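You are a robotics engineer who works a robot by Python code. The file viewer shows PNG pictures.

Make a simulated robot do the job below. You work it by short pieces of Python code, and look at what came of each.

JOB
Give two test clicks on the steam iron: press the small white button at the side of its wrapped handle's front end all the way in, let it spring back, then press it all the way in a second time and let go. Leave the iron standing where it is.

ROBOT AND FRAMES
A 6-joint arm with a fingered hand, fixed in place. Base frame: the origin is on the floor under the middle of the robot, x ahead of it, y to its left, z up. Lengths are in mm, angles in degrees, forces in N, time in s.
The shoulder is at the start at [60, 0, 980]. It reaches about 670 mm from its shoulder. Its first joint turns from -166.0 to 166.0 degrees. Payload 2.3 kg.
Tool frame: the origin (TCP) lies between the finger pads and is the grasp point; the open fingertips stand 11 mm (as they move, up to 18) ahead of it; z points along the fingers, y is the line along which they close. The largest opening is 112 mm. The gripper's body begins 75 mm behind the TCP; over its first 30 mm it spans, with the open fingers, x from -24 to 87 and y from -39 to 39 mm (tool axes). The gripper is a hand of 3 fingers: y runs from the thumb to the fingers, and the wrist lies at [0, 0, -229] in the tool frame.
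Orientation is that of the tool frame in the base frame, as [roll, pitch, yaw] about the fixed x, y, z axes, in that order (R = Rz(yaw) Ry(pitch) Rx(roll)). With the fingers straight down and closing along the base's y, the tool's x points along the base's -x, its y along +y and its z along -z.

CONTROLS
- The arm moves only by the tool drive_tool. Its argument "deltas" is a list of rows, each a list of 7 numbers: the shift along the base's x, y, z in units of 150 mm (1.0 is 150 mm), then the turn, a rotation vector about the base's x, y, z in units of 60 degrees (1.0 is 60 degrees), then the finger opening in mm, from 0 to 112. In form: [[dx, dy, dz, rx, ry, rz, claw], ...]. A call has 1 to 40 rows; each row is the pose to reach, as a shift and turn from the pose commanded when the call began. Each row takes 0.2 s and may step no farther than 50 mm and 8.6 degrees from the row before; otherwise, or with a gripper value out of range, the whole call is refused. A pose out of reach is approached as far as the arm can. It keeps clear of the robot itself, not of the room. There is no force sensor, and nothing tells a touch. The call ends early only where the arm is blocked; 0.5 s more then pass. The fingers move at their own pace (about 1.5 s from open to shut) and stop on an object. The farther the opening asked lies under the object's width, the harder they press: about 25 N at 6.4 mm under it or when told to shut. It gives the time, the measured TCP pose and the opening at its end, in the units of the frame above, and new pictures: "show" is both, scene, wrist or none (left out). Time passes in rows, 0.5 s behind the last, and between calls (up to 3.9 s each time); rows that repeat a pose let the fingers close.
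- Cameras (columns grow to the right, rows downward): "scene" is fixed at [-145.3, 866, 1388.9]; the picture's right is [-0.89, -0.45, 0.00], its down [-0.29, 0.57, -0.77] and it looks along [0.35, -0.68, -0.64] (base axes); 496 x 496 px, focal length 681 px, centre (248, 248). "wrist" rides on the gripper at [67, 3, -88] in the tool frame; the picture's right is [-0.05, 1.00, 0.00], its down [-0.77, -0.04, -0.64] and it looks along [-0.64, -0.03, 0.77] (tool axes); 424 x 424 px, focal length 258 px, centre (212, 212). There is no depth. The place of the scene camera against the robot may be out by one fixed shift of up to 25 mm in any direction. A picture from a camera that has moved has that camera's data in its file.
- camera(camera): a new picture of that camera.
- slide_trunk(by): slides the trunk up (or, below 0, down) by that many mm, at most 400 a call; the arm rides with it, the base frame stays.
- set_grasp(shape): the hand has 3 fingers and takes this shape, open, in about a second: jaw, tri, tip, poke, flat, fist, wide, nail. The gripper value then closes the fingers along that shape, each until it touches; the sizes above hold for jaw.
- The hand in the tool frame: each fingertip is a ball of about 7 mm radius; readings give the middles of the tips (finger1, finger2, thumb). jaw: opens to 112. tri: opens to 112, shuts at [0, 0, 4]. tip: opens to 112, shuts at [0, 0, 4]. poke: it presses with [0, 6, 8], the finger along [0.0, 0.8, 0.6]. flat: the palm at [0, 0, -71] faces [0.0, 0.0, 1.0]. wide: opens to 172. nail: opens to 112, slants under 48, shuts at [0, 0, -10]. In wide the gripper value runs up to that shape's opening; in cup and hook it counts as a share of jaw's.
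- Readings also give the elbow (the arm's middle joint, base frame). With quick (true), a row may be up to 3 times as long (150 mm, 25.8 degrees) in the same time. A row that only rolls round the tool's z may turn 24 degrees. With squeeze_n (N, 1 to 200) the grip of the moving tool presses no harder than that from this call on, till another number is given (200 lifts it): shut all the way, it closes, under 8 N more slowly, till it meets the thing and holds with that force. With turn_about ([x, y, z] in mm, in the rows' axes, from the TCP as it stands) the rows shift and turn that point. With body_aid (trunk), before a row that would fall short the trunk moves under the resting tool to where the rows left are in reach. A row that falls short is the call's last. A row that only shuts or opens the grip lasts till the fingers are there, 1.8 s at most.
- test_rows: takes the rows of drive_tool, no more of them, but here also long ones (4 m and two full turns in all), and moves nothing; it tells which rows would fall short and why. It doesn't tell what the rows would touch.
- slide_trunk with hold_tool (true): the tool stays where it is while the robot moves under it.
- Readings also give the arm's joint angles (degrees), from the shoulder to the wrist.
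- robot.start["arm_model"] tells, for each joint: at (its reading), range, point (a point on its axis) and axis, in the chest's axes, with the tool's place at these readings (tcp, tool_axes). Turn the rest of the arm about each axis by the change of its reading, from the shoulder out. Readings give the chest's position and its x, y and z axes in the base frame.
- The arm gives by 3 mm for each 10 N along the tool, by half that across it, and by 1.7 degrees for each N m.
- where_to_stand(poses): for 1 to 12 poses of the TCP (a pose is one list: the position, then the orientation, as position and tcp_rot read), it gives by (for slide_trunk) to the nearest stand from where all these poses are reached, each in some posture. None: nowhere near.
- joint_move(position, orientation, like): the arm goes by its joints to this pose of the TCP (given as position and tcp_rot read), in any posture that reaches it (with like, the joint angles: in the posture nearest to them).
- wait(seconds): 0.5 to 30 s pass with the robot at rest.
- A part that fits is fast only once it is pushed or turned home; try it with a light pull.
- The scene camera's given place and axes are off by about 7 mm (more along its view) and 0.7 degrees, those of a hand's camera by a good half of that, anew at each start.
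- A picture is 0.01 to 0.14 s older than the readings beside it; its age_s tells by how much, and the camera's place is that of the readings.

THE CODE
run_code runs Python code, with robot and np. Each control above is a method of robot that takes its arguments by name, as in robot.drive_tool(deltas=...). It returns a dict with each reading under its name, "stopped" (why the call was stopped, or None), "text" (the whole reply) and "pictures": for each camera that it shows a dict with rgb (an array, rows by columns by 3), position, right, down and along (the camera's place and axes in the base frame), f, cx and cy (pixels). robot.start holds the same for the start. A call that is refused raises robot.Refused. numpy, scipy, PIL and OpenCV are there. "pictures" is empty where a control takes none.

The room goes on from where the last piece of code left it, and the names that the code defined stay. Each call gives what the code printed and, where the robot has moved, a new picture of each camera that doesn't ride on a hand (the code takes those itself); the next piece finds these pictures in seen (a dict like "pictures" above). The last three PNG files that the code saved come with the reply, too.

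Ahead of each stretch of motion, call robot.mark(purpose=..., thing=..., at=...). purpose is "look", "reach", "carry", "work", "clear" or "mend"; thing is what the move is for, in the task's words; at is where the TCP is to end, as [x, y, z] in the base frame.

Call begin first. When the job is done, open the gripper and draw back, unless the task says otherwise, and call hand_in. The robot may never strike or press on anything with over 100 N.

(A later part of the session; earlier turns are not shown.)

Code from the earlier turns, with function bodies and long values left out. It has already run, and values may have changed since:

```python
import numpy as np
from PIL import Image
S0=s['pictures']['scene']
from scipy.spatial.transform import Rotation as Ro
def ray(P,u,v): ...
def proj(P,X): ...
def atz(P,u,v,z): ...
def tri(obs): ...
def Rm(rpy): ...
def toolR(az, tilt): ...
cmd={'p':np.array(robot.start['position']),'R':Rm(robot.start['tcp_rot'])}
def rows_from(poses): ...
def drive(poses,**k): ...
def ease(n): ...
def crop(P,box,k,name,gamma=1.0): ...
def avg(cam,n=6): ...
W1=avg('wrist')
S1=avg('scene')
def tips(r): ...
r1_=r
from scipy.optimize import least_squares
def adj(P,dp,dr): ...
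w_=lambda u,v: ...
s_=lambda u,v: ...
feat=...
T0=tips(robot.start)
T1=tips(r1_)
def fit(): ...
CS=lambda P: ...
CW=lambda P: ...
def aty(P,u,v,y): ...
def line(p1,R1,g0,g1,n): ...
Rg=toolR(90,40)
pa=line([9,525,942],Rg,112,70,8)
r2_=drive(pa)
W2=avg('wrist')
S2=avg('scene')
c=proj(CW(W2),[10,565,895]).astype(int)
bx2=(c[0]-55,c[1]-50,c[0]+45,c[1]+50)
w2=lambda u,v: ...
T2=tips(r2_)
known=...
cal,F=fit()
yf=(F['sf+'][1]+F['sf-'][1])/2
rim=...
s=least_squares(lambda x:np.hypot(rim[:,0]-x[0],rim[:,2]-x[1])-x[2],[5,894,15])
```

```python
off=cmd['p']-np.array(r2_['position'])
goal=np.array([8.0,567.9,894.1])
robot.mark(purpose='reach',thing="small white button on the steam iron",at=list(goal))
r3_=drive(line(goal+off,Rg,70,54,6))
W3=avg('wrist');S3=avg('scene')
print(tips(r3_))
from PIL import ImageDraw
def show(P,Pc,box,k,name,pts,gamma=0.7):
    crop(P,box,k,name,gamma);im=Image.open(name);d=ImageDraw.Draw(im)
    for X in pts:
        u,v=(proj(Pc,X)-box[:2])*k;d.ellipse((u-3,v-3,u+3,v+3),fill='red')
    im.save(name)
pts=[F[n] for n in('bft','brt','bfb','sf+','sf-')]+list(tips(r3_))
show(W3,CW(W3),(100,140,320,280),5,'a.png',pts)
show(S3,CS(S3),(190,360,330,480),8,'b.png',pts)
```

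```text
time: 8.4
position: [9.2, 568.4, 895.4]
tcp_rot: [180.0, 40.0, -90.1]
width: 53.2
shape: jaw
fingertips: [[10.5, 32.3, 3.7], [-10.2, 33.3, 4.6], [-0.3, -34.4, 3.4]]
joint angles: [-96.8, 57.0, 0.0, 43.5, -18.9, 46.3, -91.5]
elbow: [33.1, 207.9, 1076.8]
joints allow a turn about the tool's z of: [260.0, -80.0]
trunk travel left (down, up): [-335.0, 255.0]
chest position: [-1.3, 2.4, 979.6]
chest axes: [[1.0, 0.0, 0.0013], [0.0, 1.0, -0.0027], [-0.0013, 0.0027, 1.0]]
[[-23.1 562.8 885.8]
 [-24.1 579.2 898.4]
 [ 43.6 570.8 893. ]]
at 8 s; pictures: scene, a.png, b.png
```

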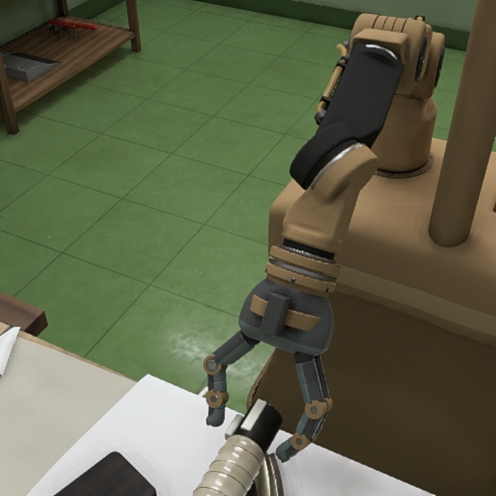

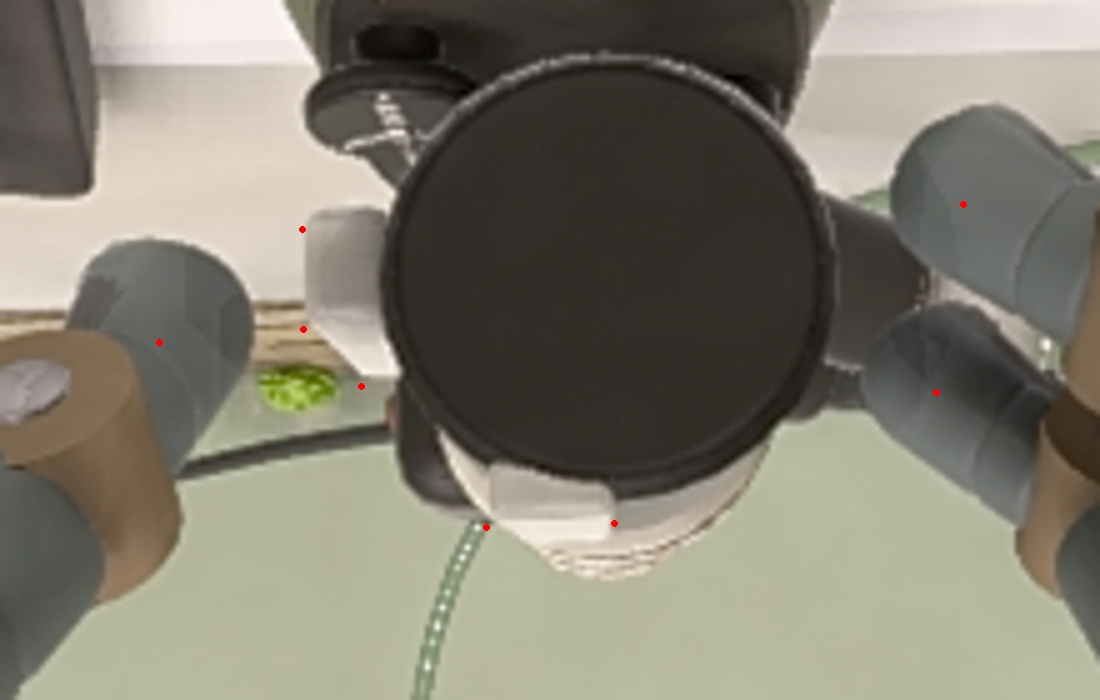

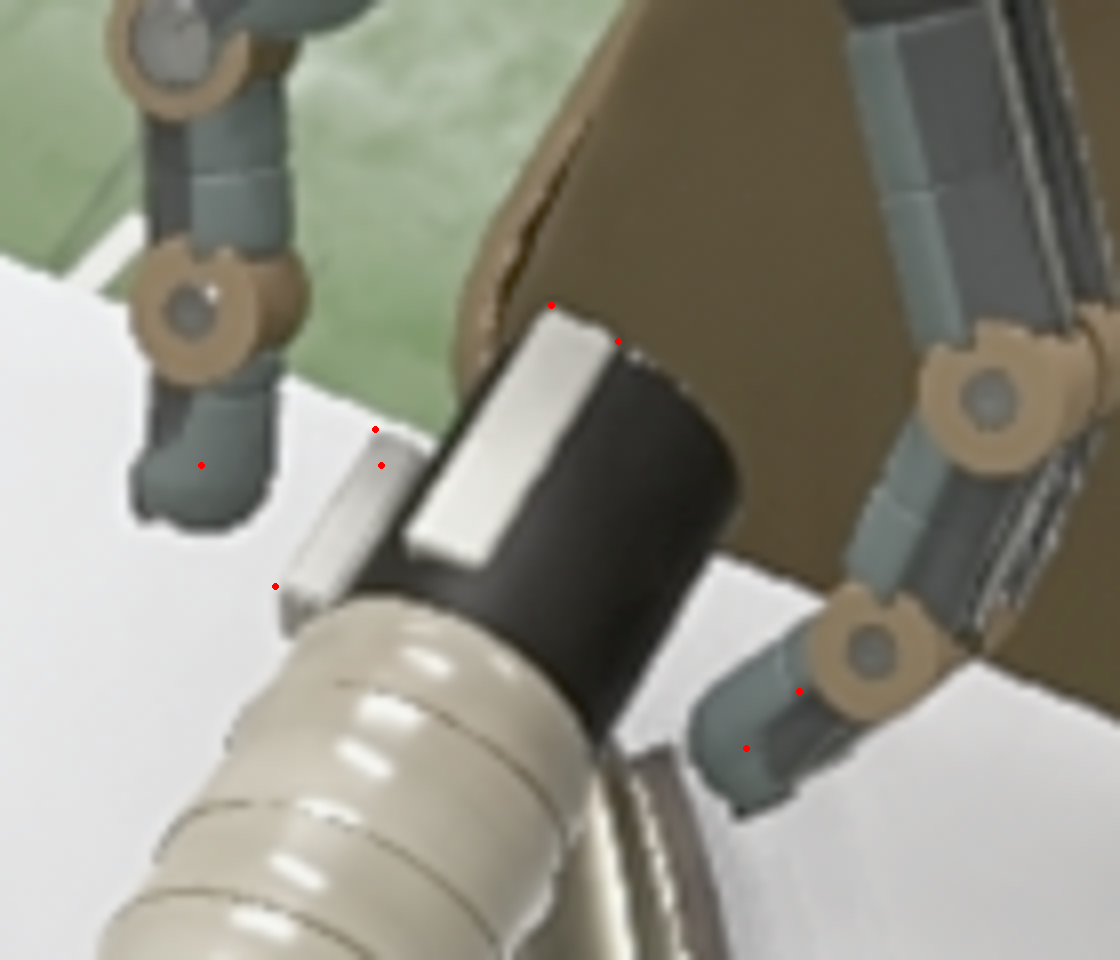

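```python
pp=cmd['p']+np.array([-1.1,-0.3,-2.3])
robot.mark(purpose='work',thing="small white button on the steam iron (first press)",at=[8.1,568.1,893.1])
r4_=drive([(pp,Rg,48),(pp,Rg,44),(pp,Rg,0)],squeeze_n=15)
W4=avg('wrist',3);S4=avg('scene',3)
print(tips(r4_))
pts=[F[n] for n in('bft','brt','bfb','sf+','sf-')]+list(tips(r4_))
show(W4,CW(W4),(100,140,320,280),5,'a.png',pts)
show(S4,CS(S4),(190,360,330,480),8,'b.png',pts)
```

```text
time: 10.1
position: [8.7, 568.4, 890.8]
tcp_rot: [180.0, 40.0, -90.1]
width: 36.6
shape: jaw
fingertips: [[10.2, 19.7, 4.4], [-11.2, 24.6, 3.8], [0.0, -28.4, 2.6]]
joint angles: [-96.9, 57.0, 0.0, 44.3, -18.9, 45.3, -90.9]
elbow: [33.1, 207.9, 1076.8]
joints allow a turn about the tool's z of: [260.0, -80.0]
trunk travel left (down, up): [-335.0, 255.0]
chest position: [-1.5, 2.4, 979.5]
chest axes: [[1.0, 0.0001, 0.0015], [-0.0001, 1.0, -0.0026], [-0.0015, 0.0026, 1.0]]
[[-11.  563.4 880.9]
 [-15.9 579.5 895.1]
 [ 37.1 570.  888.8]]
at 10 s; pictures: scene, a.png, b.png
```

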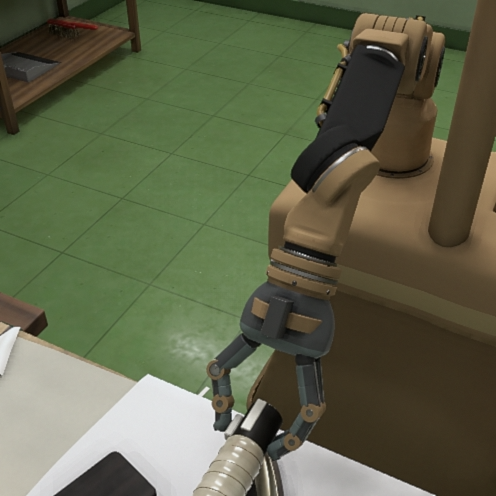

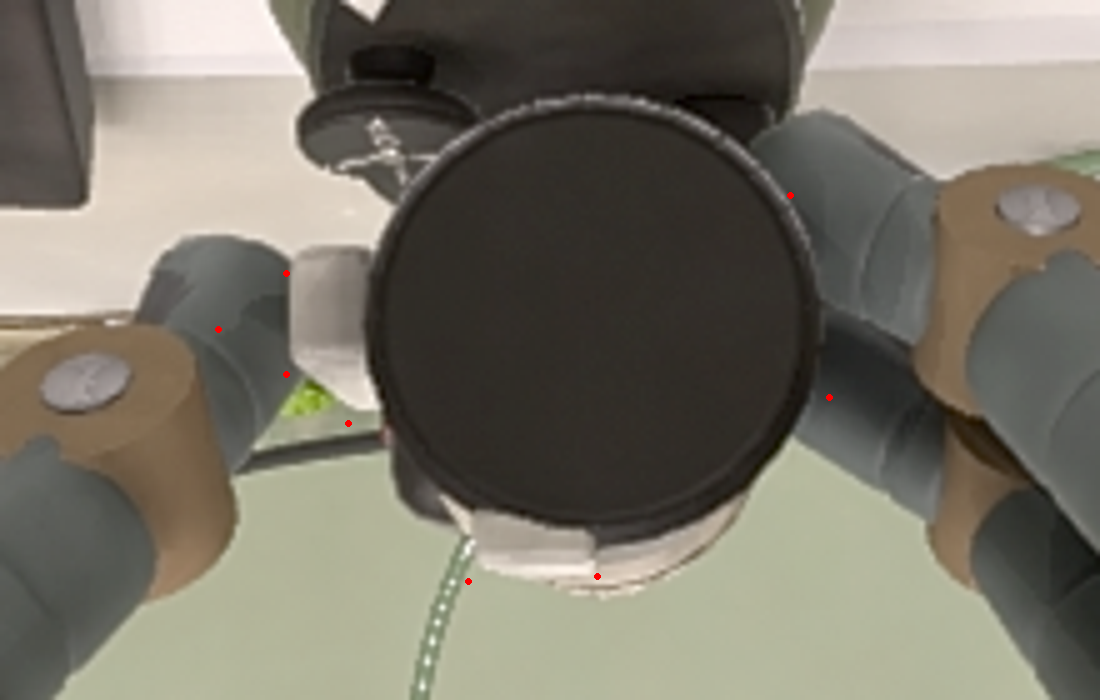

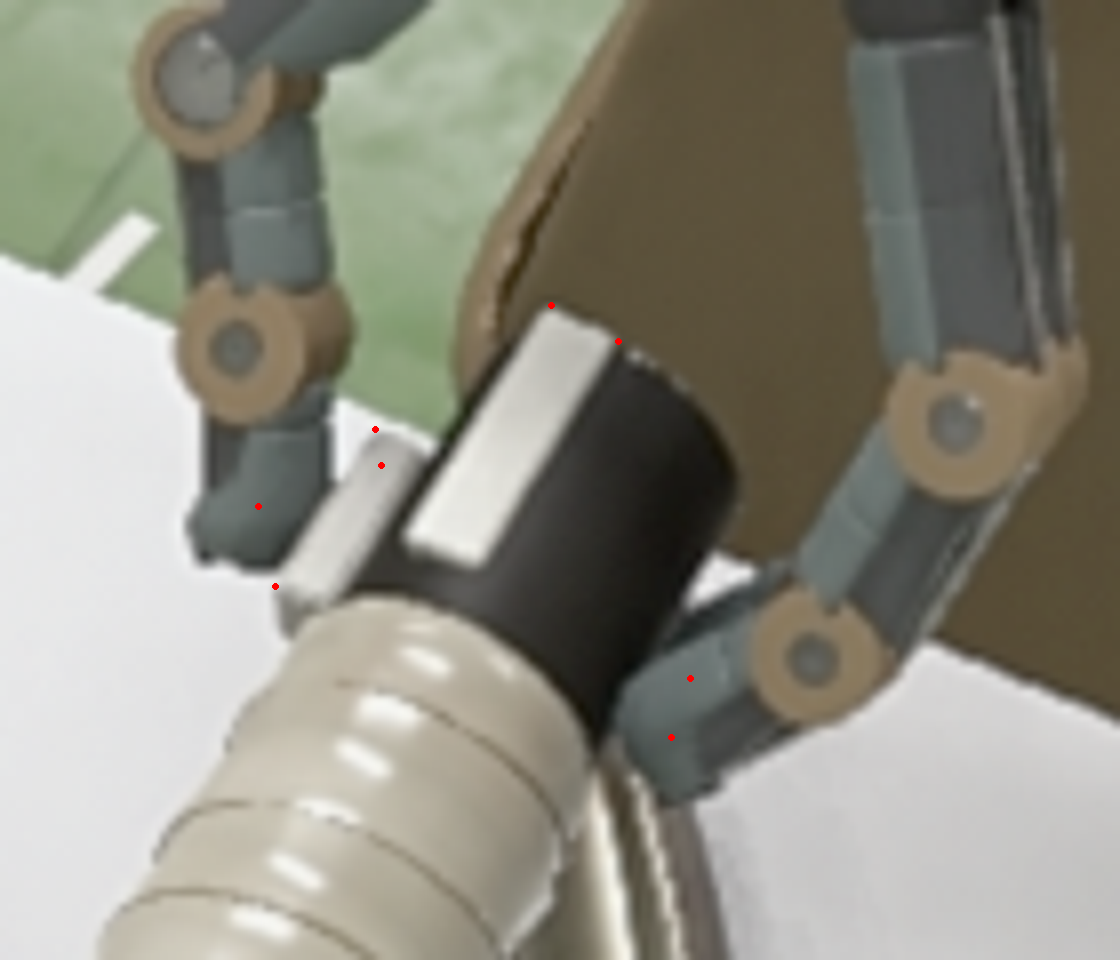

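```python
q=robot.camera(camera='wrist');print(q['text'])
W5=avg('wrist',8);S5=avg('scene',8)
def side(Ps,box,k,name,gamma=0.8):
    ims=[Image.fromarray((255*(P['rgb']/255.)**gamma).astype(np.uint8)).crop(b).resize(((b[2]-b[0])*k,(b[3]-b[1])*k),Image.BICUBIC) for P,b in zip(Ps,box)]
    o=Image.new('RGB',(sum(i.width for i in ims),ims[0].height));x=0
    for i in ims:o.paste(i,(x,0));x+=i.width
    o.save(name)
side([S1,S3,S5],[(215,400,255,445)]*3,12,'a.png',1.3)
side([W3,W5],[(140,165,200,235),(137,173,197,243)],11,'b.png')
Image.fromarray(W5['rgb']).resize((1060,1060),Image.BICUBIC).save('c.png')
```

```text
taken
at 10 s; pictures: a.png, b.png, c.png
```

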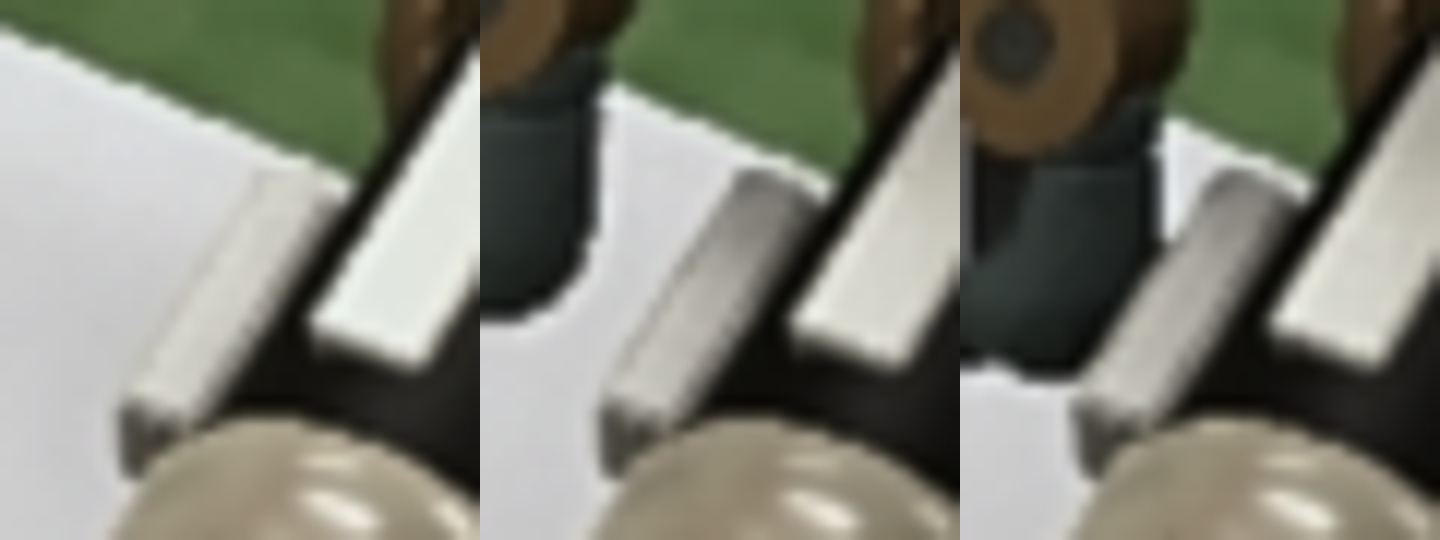

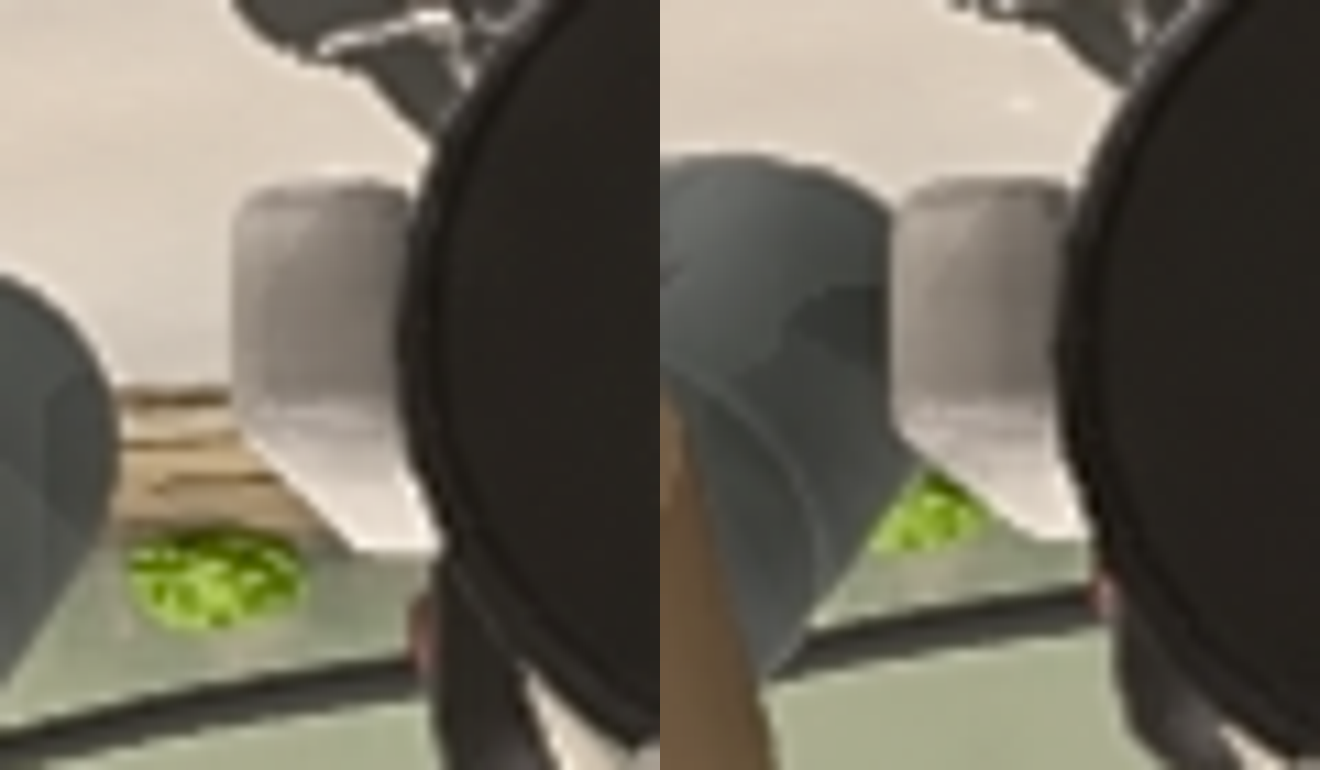

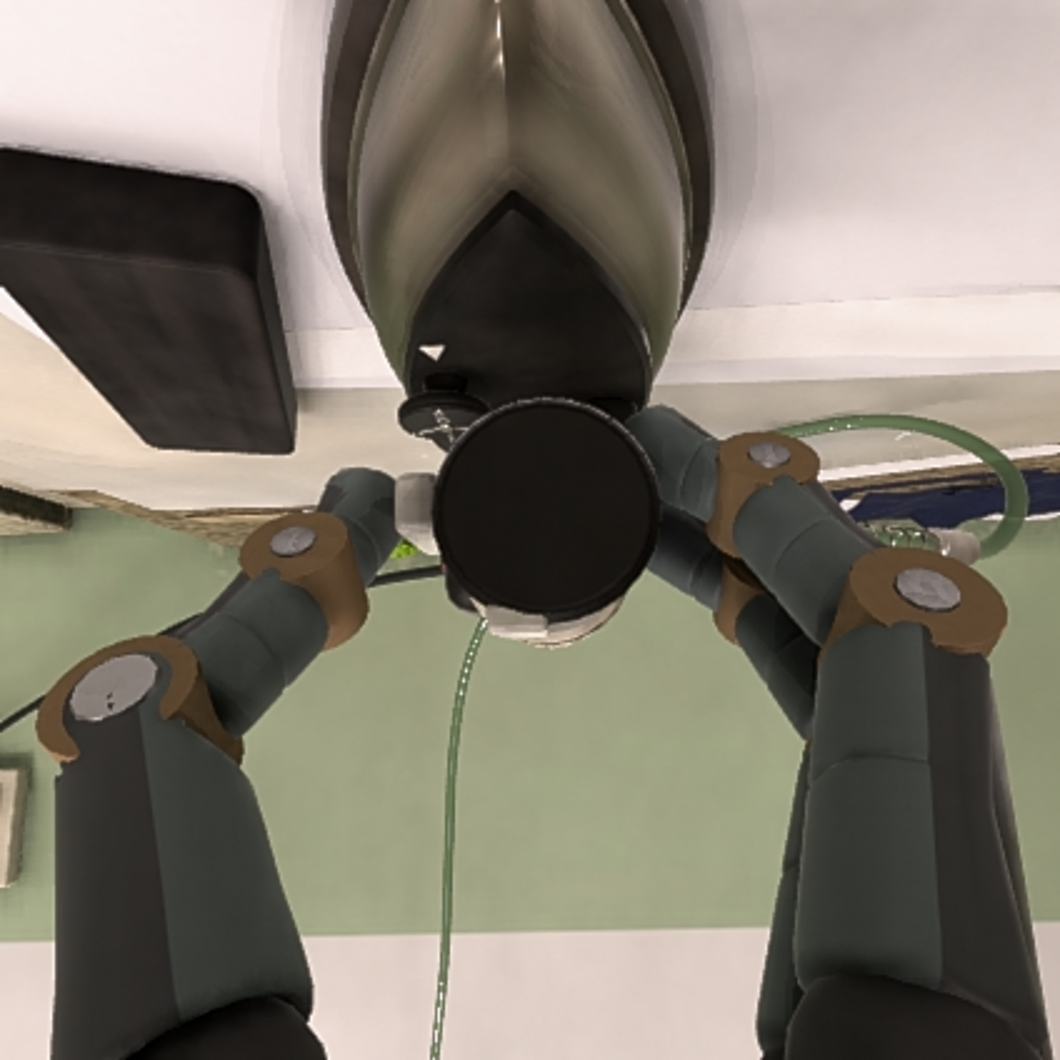

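```python
r6_=drive([(pp,Rg,0),(pp,Rg,0)],squeeze_n=25)
W6=avg('wrist',6);S6=avg('scene',6)
print(tips(r6_))
side([S3,S5,S6],[(215,400,255,445)]*3,12,'a.png',1.3)
side([W5,W6],[(110,160,290,260)]*2,4,'b.png')
side([W5,W6],[(137,173,197,243)]*2,11,'c.png')
```

```text
time: 11.6
position: [8.3, 568.3, 890.7]
tcp_rot: [-179.8, 40.0, -90.0]
width: 30.6
shape: jaw
fingertips: [[9.9, 18.0, 3.3], [-9.9, 21.7, 3.9], [0.8, -23.1, 2.8]]
joint angles: [-96.9, 56.9, 0.0, 44.6, -18.9, 45.1, -90.8]
elbow: [34.5, 202.0, 1078.7]
joints allow a turn about the tool's z of: [260.0, -80.0]
trunk travel left (down, up): [-335.0, 255.0]
chest position: [-1.3, 4.2, 979.9]
chest axes: [[1.0, 0.0, 0.0016], [0.0, 1.0, -0.0034], [-0.0016, 0.0034, 1.0]]
[[ -9.7 562.9 881.8]
 [-13.4 578.4 894. ]
 [ 31.4 569.4 888.1]]
at 12 s; pictures: scene, a.png, b.png, c.png
```

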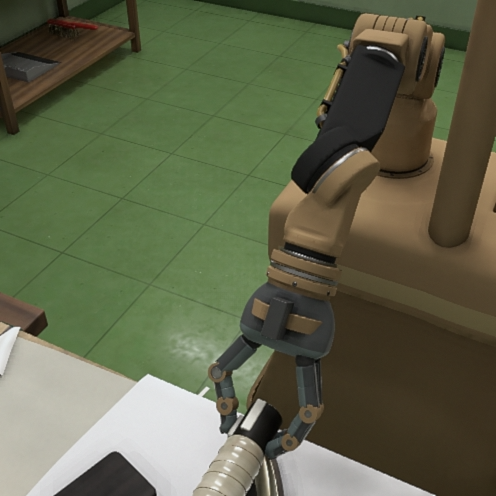

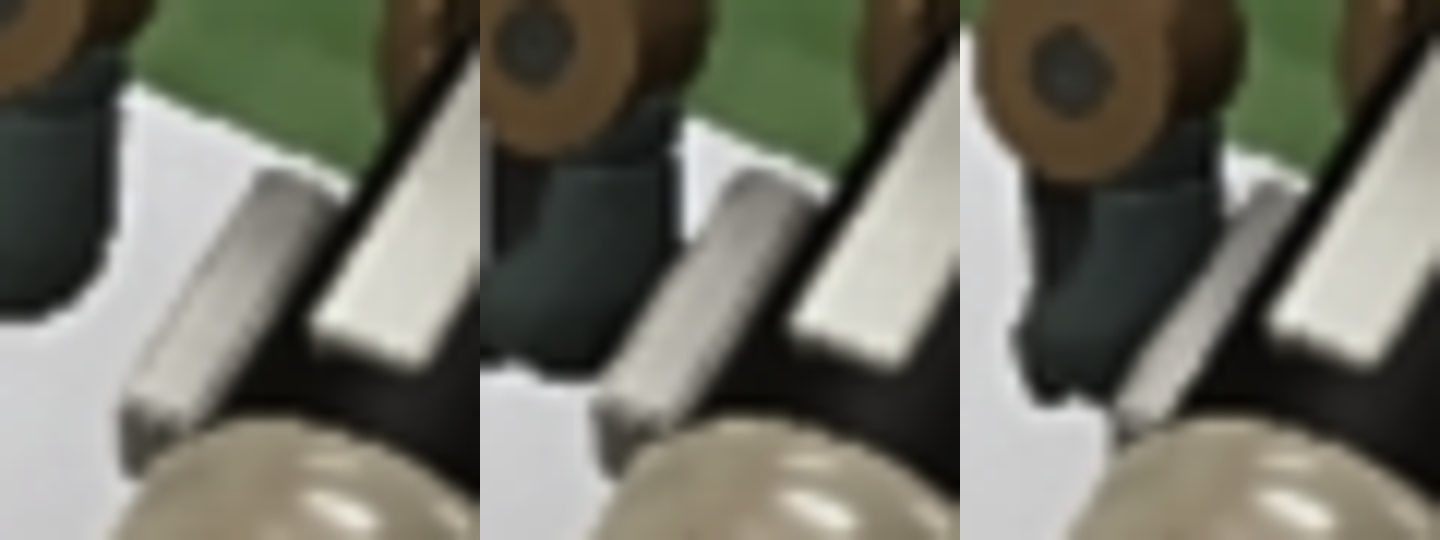

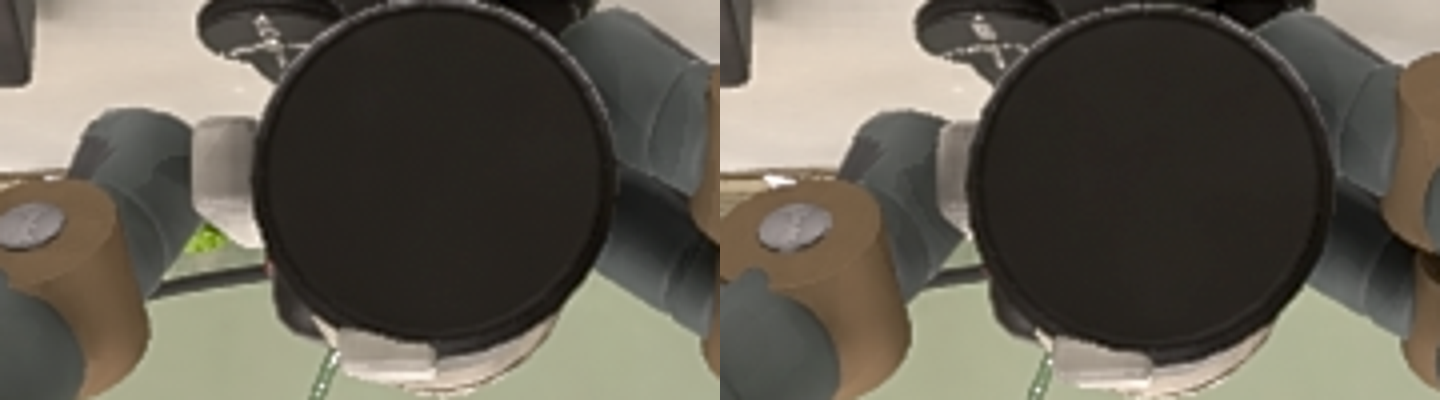

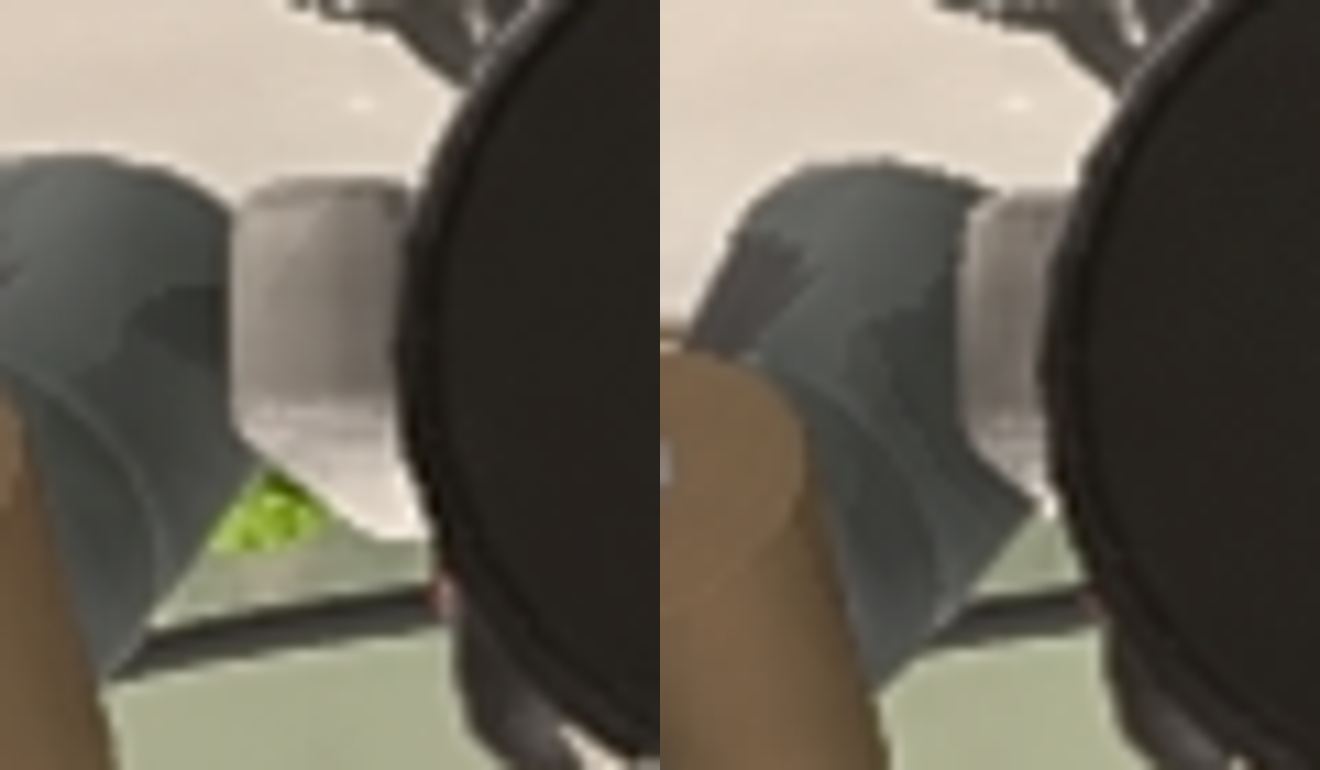

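```python
r7_=drive([(pp,Rg,0)],squeeze_n=33)
W7=avg('wrist',6);S7=avg('scene',6)
print(tips(r7_))
from scipy.ndimage import map_coordinates
def protr(P,v0,v1):
    g=P['rgb'].astype(float)[v0:v1,:,0].mean(0)
    seg=g[150:182]; i=int(np.argmax(seg))+150
    # edges of the bright button: thumb|button and button|handle
    d=np.diff(g); a=150+int(np.argmax(d[150:176])); b=a+int(np.argmin(d[a:184]))
    f=lambda j,s:(lambda w:(w*np.arange(j-1,j+2)).sum()/w.sum()+1)(np.clip(s*d[j-1:j+2],0,None))
    return round(f(a,1),2),round(f(b,-1),2),round(f(b,-1)-f(a,1),2)
for n,P in (('touch',W5),('25N',W6),('33N',W7)): print(n,protr(P,202,207))
side([S5,S6,S7],[(215,400,255,445)]*3,12,'a.png',1.3)
side([W6,W7],[(137,173,197,243)]*2,11,'c.png')
```

```text
time: 11.8
position: [8.3, 568.3, 890.7]
tcp_rot: [-180.0, 40.2, -90.0]
width: 30.6
shape: jaw
fingertips: [[9.9, 18.0, 3.3], [-9.9, 21.7, 3.9], [0.8, -23.1, 2.8]]
joint angles: [-96.9, 56.8, 0.0, 44.7, -18.9, 45.0, -90.8]
elbow: [34.5, 202.0, 1078.7]
joints allow a turn about the tool's z of: [260.0, -80.0]
trunk travel left (down, up): [-335.0, 255.0]
chest position: [-1.3, 4.2, 979.9]
chest axes: [[1.0, 0.0, 0.0016], [0.0, 1.0, -0.0034], [-0.0016, 0.0034, 1.0]]
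[[ -9.7 562.9 881.8]
 [-13.4 578.4 894.1]
 [ 31.4 569.5 888. ]]
touch (np.float64(157.83), np.float64(172.69), np.float64(14.85))
25N (np.float64(164.21), np.float64(171.5), np.float64(7.29))
33N (np.float64(164.19), np.float64(171.57), np.float64(7.37))
at 12 s; pictures: scene, a.png, c.png
```

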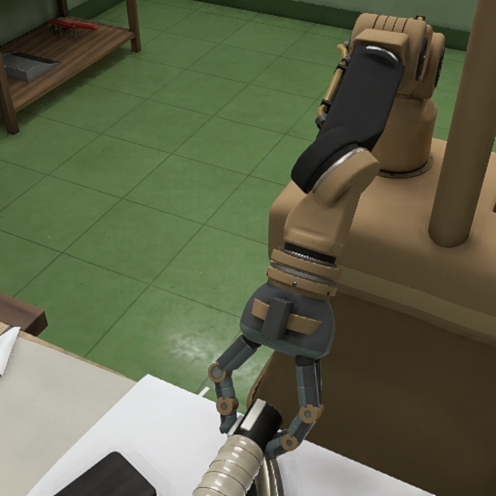

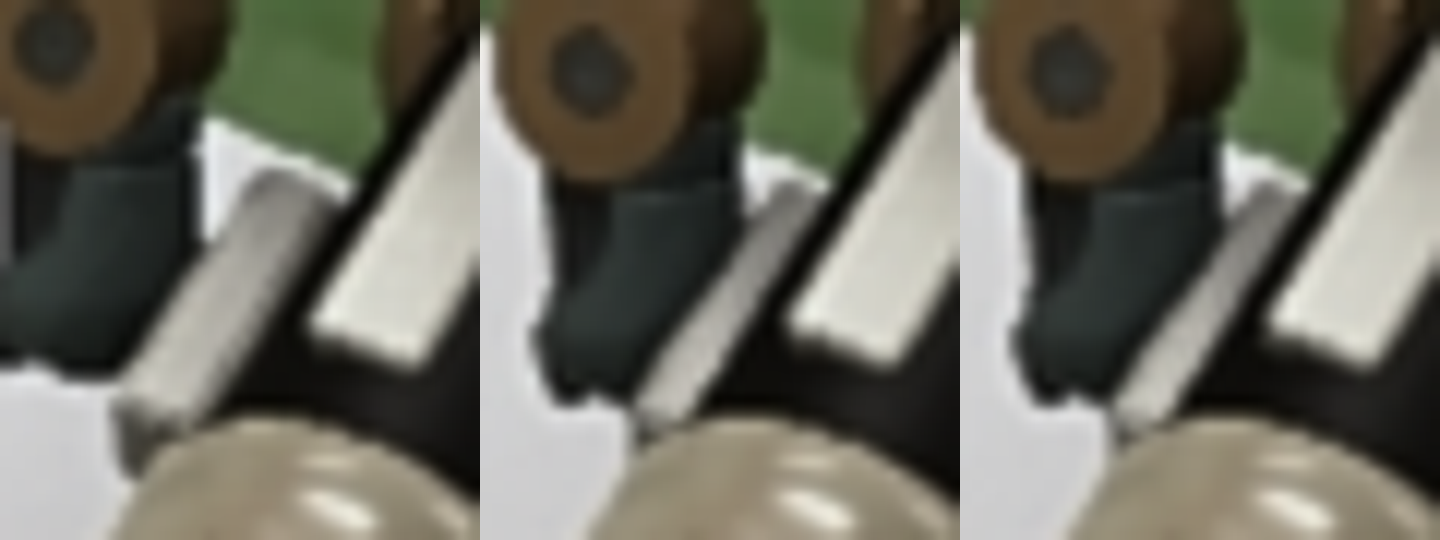

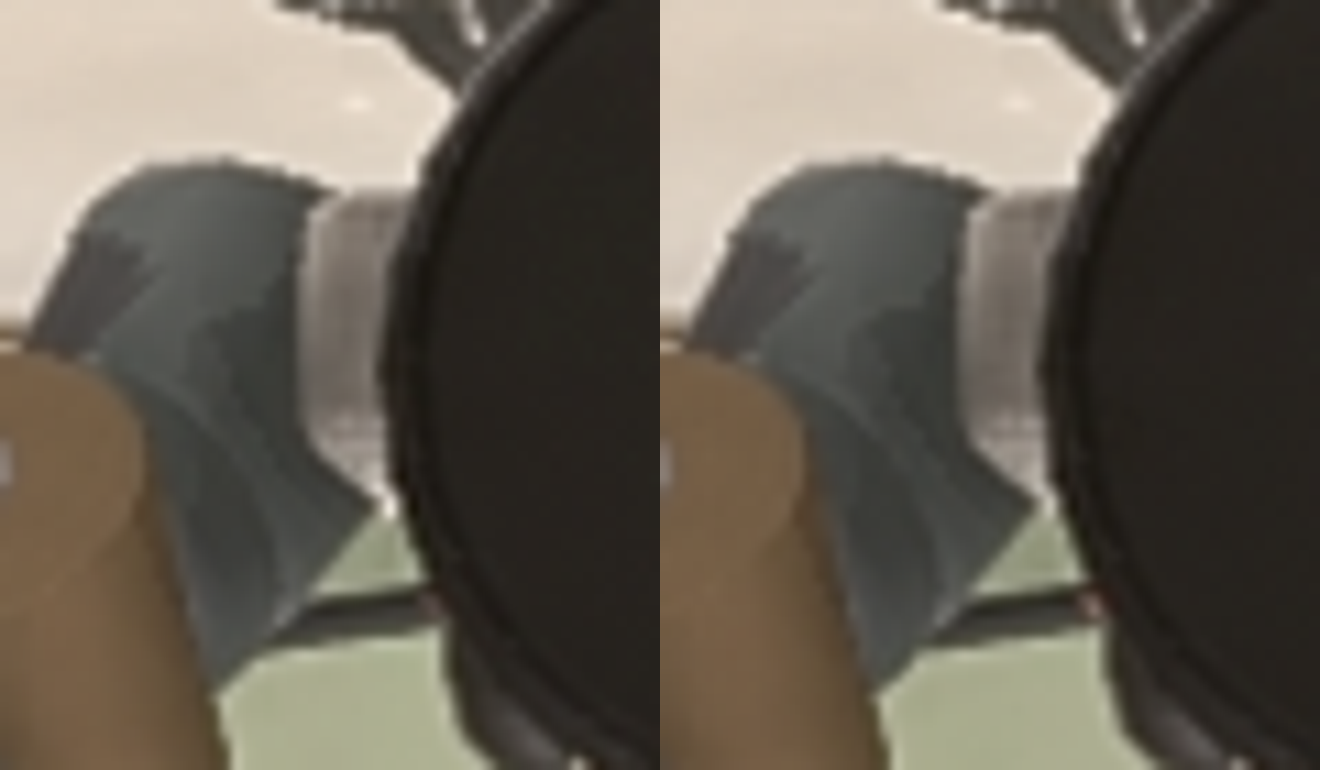

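```python
robot.mark(purpose='work',thing="small white button on the steam iron (let it spring back)",at=[8.3,568.3,890.7])
r8_=drive([(pp,Rg,47)],squeeze_n=25)
W8=avg('wrist',6);S8=avg('scene',6)
print(tips(r8_))
side([S3,S7,S8],[(215,400,255,445)]*3,12,'a.png',1.3)
side([W7,W8],[(110,160,290,260)]*2,4,'b.png')
side([W5,W8],[(137,173,197,243)]*2,11,'c.png')
```

```text
time: 13.9
position: [8.2, 567.2, 891.7]
tcp_rot: [179.9, 40.1, -90.1]
width: 47.9
shape: jaw
fingertips: [[10.0, 31.4, 3.7], [-10.0, 29.7, 4.4], [-0.2, -31.5, 3.0]]
joint angles: [-96.9, 56.8, 0.0, 44.6, -18.9, 45.1, -90.8]
elbow: [34.5, 202.0, 1078.7]
joints allow a turn about the tool's z of: [260.0, -80.0]
trunk travel left (down, up): [-335.0, 255.0]
chest position: [-0.5, 3.2, 980.6]
chest axes: [[1.0, 0.0, 0.0014], [0.0, 1.0, -0.0027], [-0.0014, 0.0027, 1.0]]
[[-23.2 562.  882.5]
 [-21.5 577.7 894.8]
 [ 39.7 569.3 889.5]]
at 14 s; pictures: scene, a.png, b.png, c.png
```

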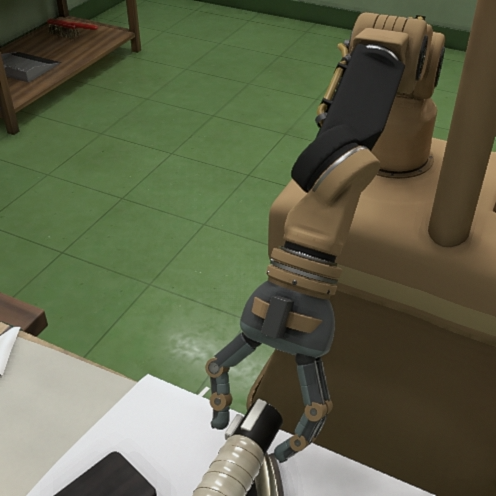

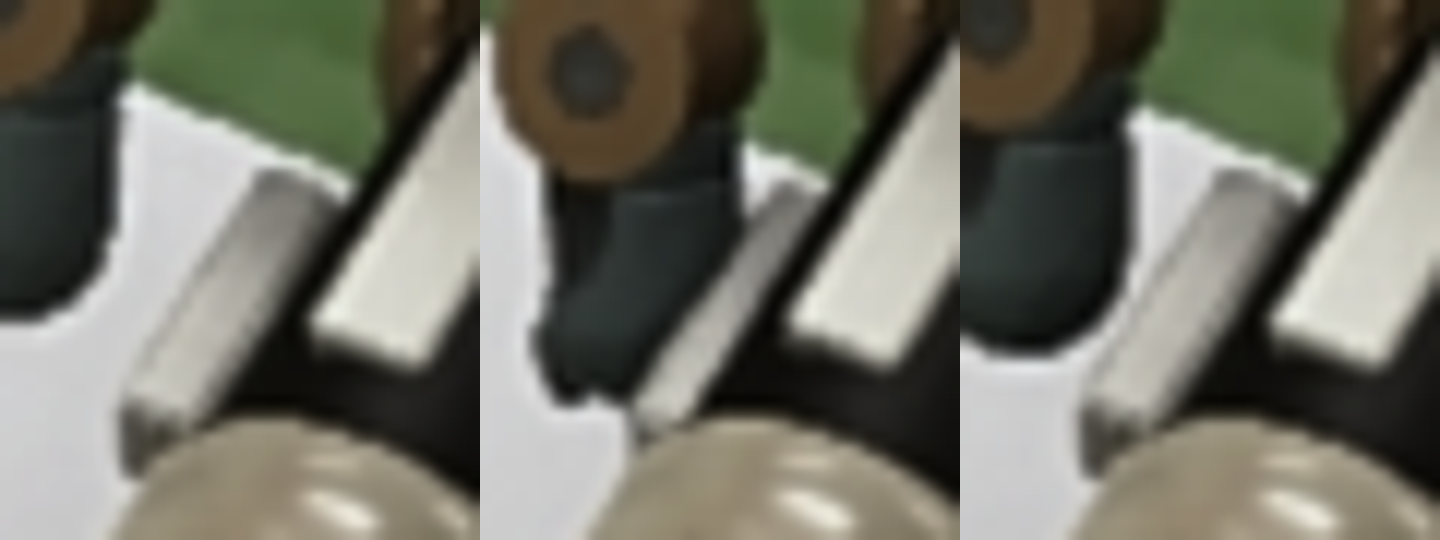

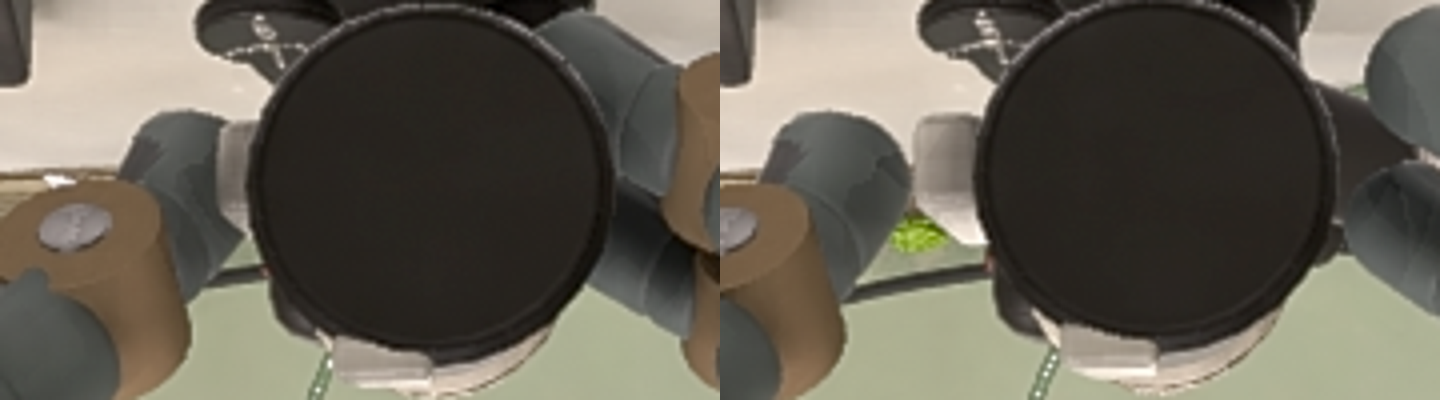

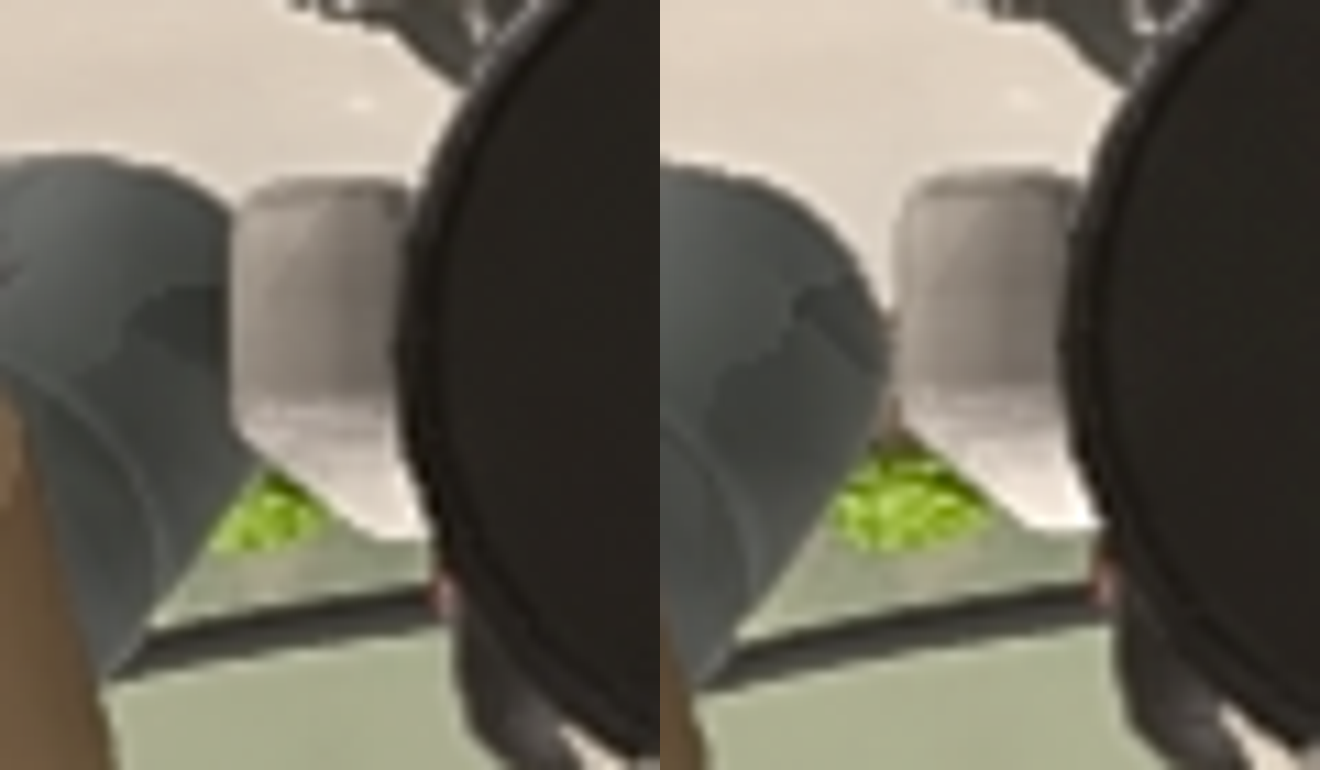

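```python
robot.mark(purpose='work',thing="small white button on the steam iron (second press)",at=[8.3,568.3,890.7])
r9_=drive([(pp,Rg,0),(pp,Rg,0),(pp,Rg,0)],squeeze_n=33)
W9=avg('wrist',6);S9=avg('scene',6)
print(tips(r9_));print(protr(W7,202,207),protr(W9,202,207))
side([S7,S8,S9],[(215,400,255,445)]*3,12,'a.png',1.3)
side([W7,W9],[(110,160,290,260)]*2,4,'b.png')
side([W7,W9],[(137,173,197,243)]*2,11,'c.png')
```

```text
time: 15.7
position: [8.1, 567.6, 891.2]
tcp_rot: [-180.0, 40.1, -90.0]
width: 32.1
shape: jaw
fingertips: [[10.7, 17.6, 3.9], [-9.5, 22.2, 3.5], [0.3, -23.9, 2.7]]
joint angles: [-96.9, 56.8, 0.0, 44.8, -18.9, 45.0, -90.7]
elbow: [34.5, 202.0, 1078.7]
joints allow a turn about the tool's z of: [260.0, -80.0]
trunk travel left (down, up): [-335.0, 255.0]
chest position: [-0.8, 3.6, 980.5]
chest axes: [[1.0, 0.0001, 0.0016], [-0.0001, 1.0, -0.0031], [-0.0016, 0.0031, 1.0]]
[[ -9.5 561.9 881.3]
 [-14.1 577.1 894.6]
 [ 32.  569.1 888.9]]
(np.float64(164.19), np.float64(171.57), np.float64(7.37)) (np.float64(163.84), np.float64(171.12), np.float64(7.28))
at 16 s; pictures: scene, a.png, b.png, c.png
```

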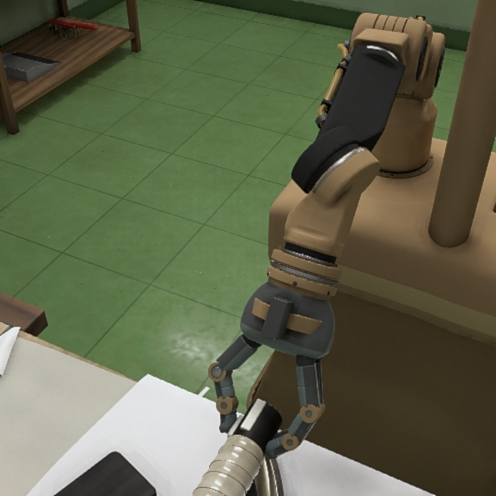

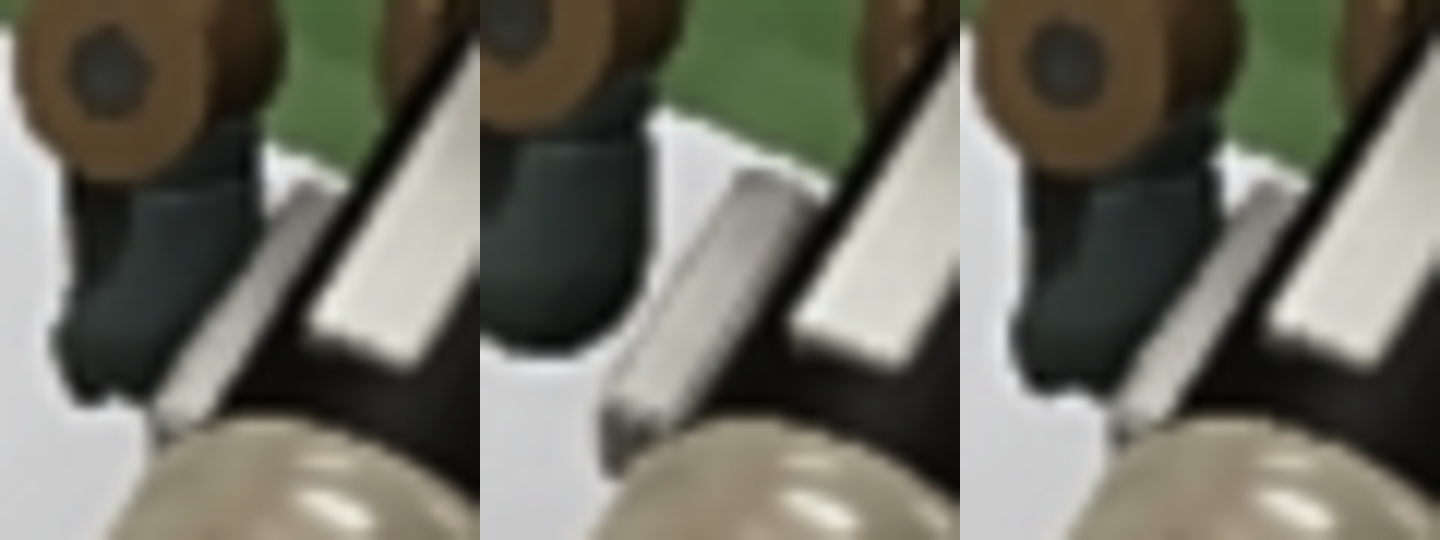

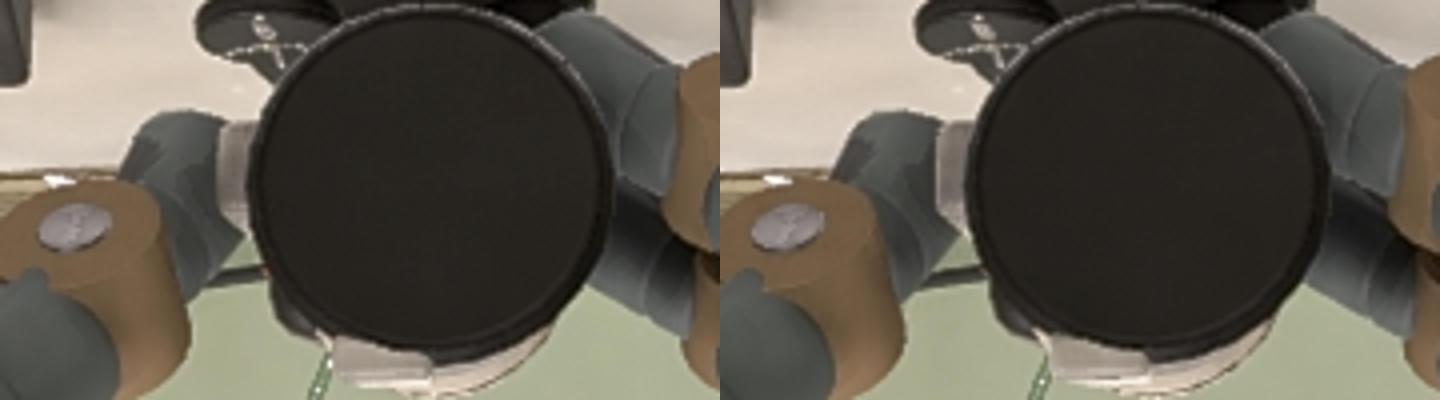

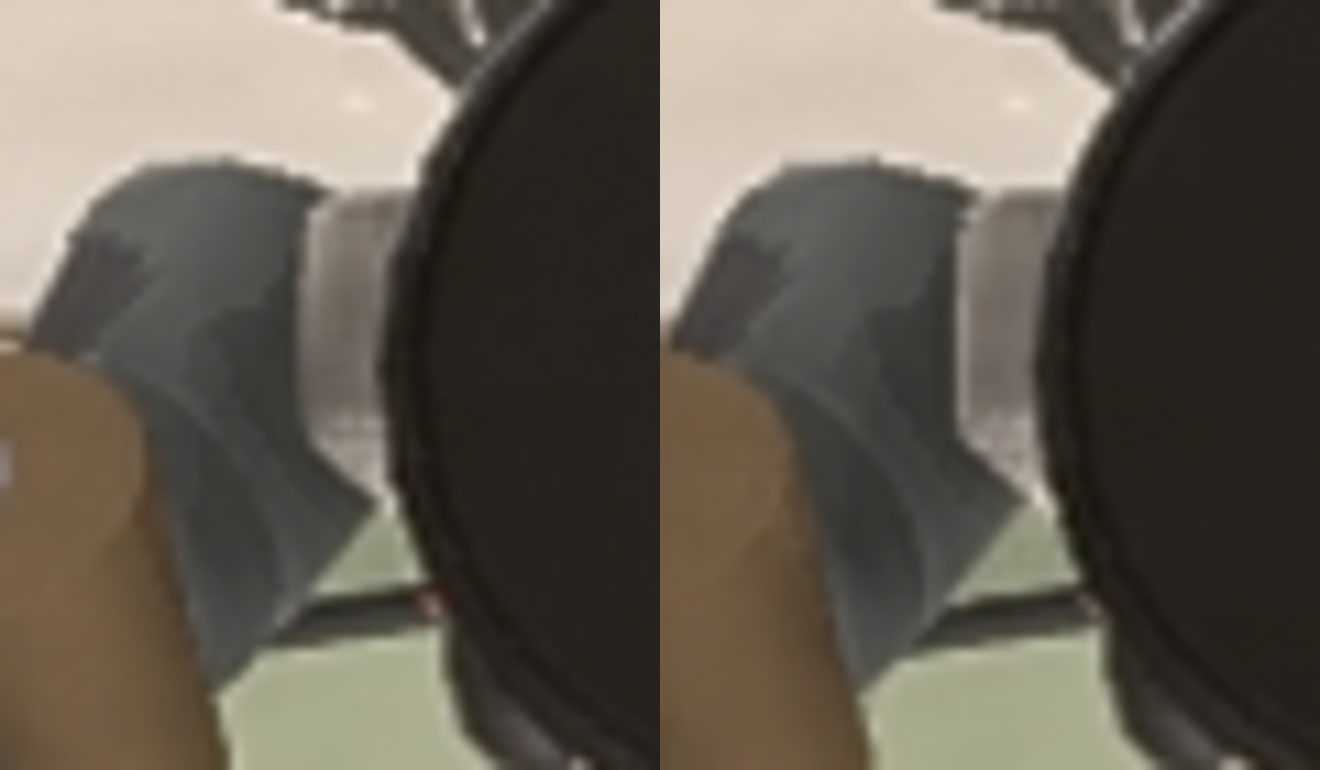

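```python
back=pp+np.array([0,-95,105.])
robot.mark(purpose='clear',thing="steam iron",at=list(back))
out=[(pp,Rg,58)]+line(back,Rg,62,100,7)
r10_=drive(out,squeeze_n=200)
W10=avg('wrist',4);S10=avg('scene',6)
side([S1,S10],[(180,380,310,496)]*2,5,'a.png',1.0)
Image.fromarray(W10['rgb']).resize((848,848),Image.BICUBIC).save('b.png')
import cv2
g=lambda P:cv2.cvtColor(P['rgb'],cv2.COLOR_RGB2GRAY).astype(np.float32)[395:496,185:295]
print('iron shift px',cv2.phaseCorrelate(g(S1),g(S10)))
```

```text
time: 19.0
position: [8.1, 473.5, 996.1]
tcp_rot: [179.9, 40.1, -90.1]
width: 98.9
shape: jaw
fingertips: [[9.9, 56.9, 4.1], [-9.8, 55.8, 4.2], [-1.0, -58.1, 2.9]]
joint angles: [-98.9, 22.3, 0.0, 77.9, -21.1, 46.8, -88.5]
elbow: [41.4, 112.5, 1178.4]
joints allow a turn about the tool's z of: [260.0, -80.0]
trunk travel left (down, up): [-335.0, 255.0]
chest position: [-0.5, 2.8, 980.6]
chest axes: [[1.0, 0.0, 0.0013], [0.0, 1.0, -0.0023], [-0.0013, 0.0023, 1.0]]
iron shift px ((-0.025037098465723773, -0.012192396470446454), 0.9921828662907636)
at 19 s; pictures: scene, a.png, b.png
```

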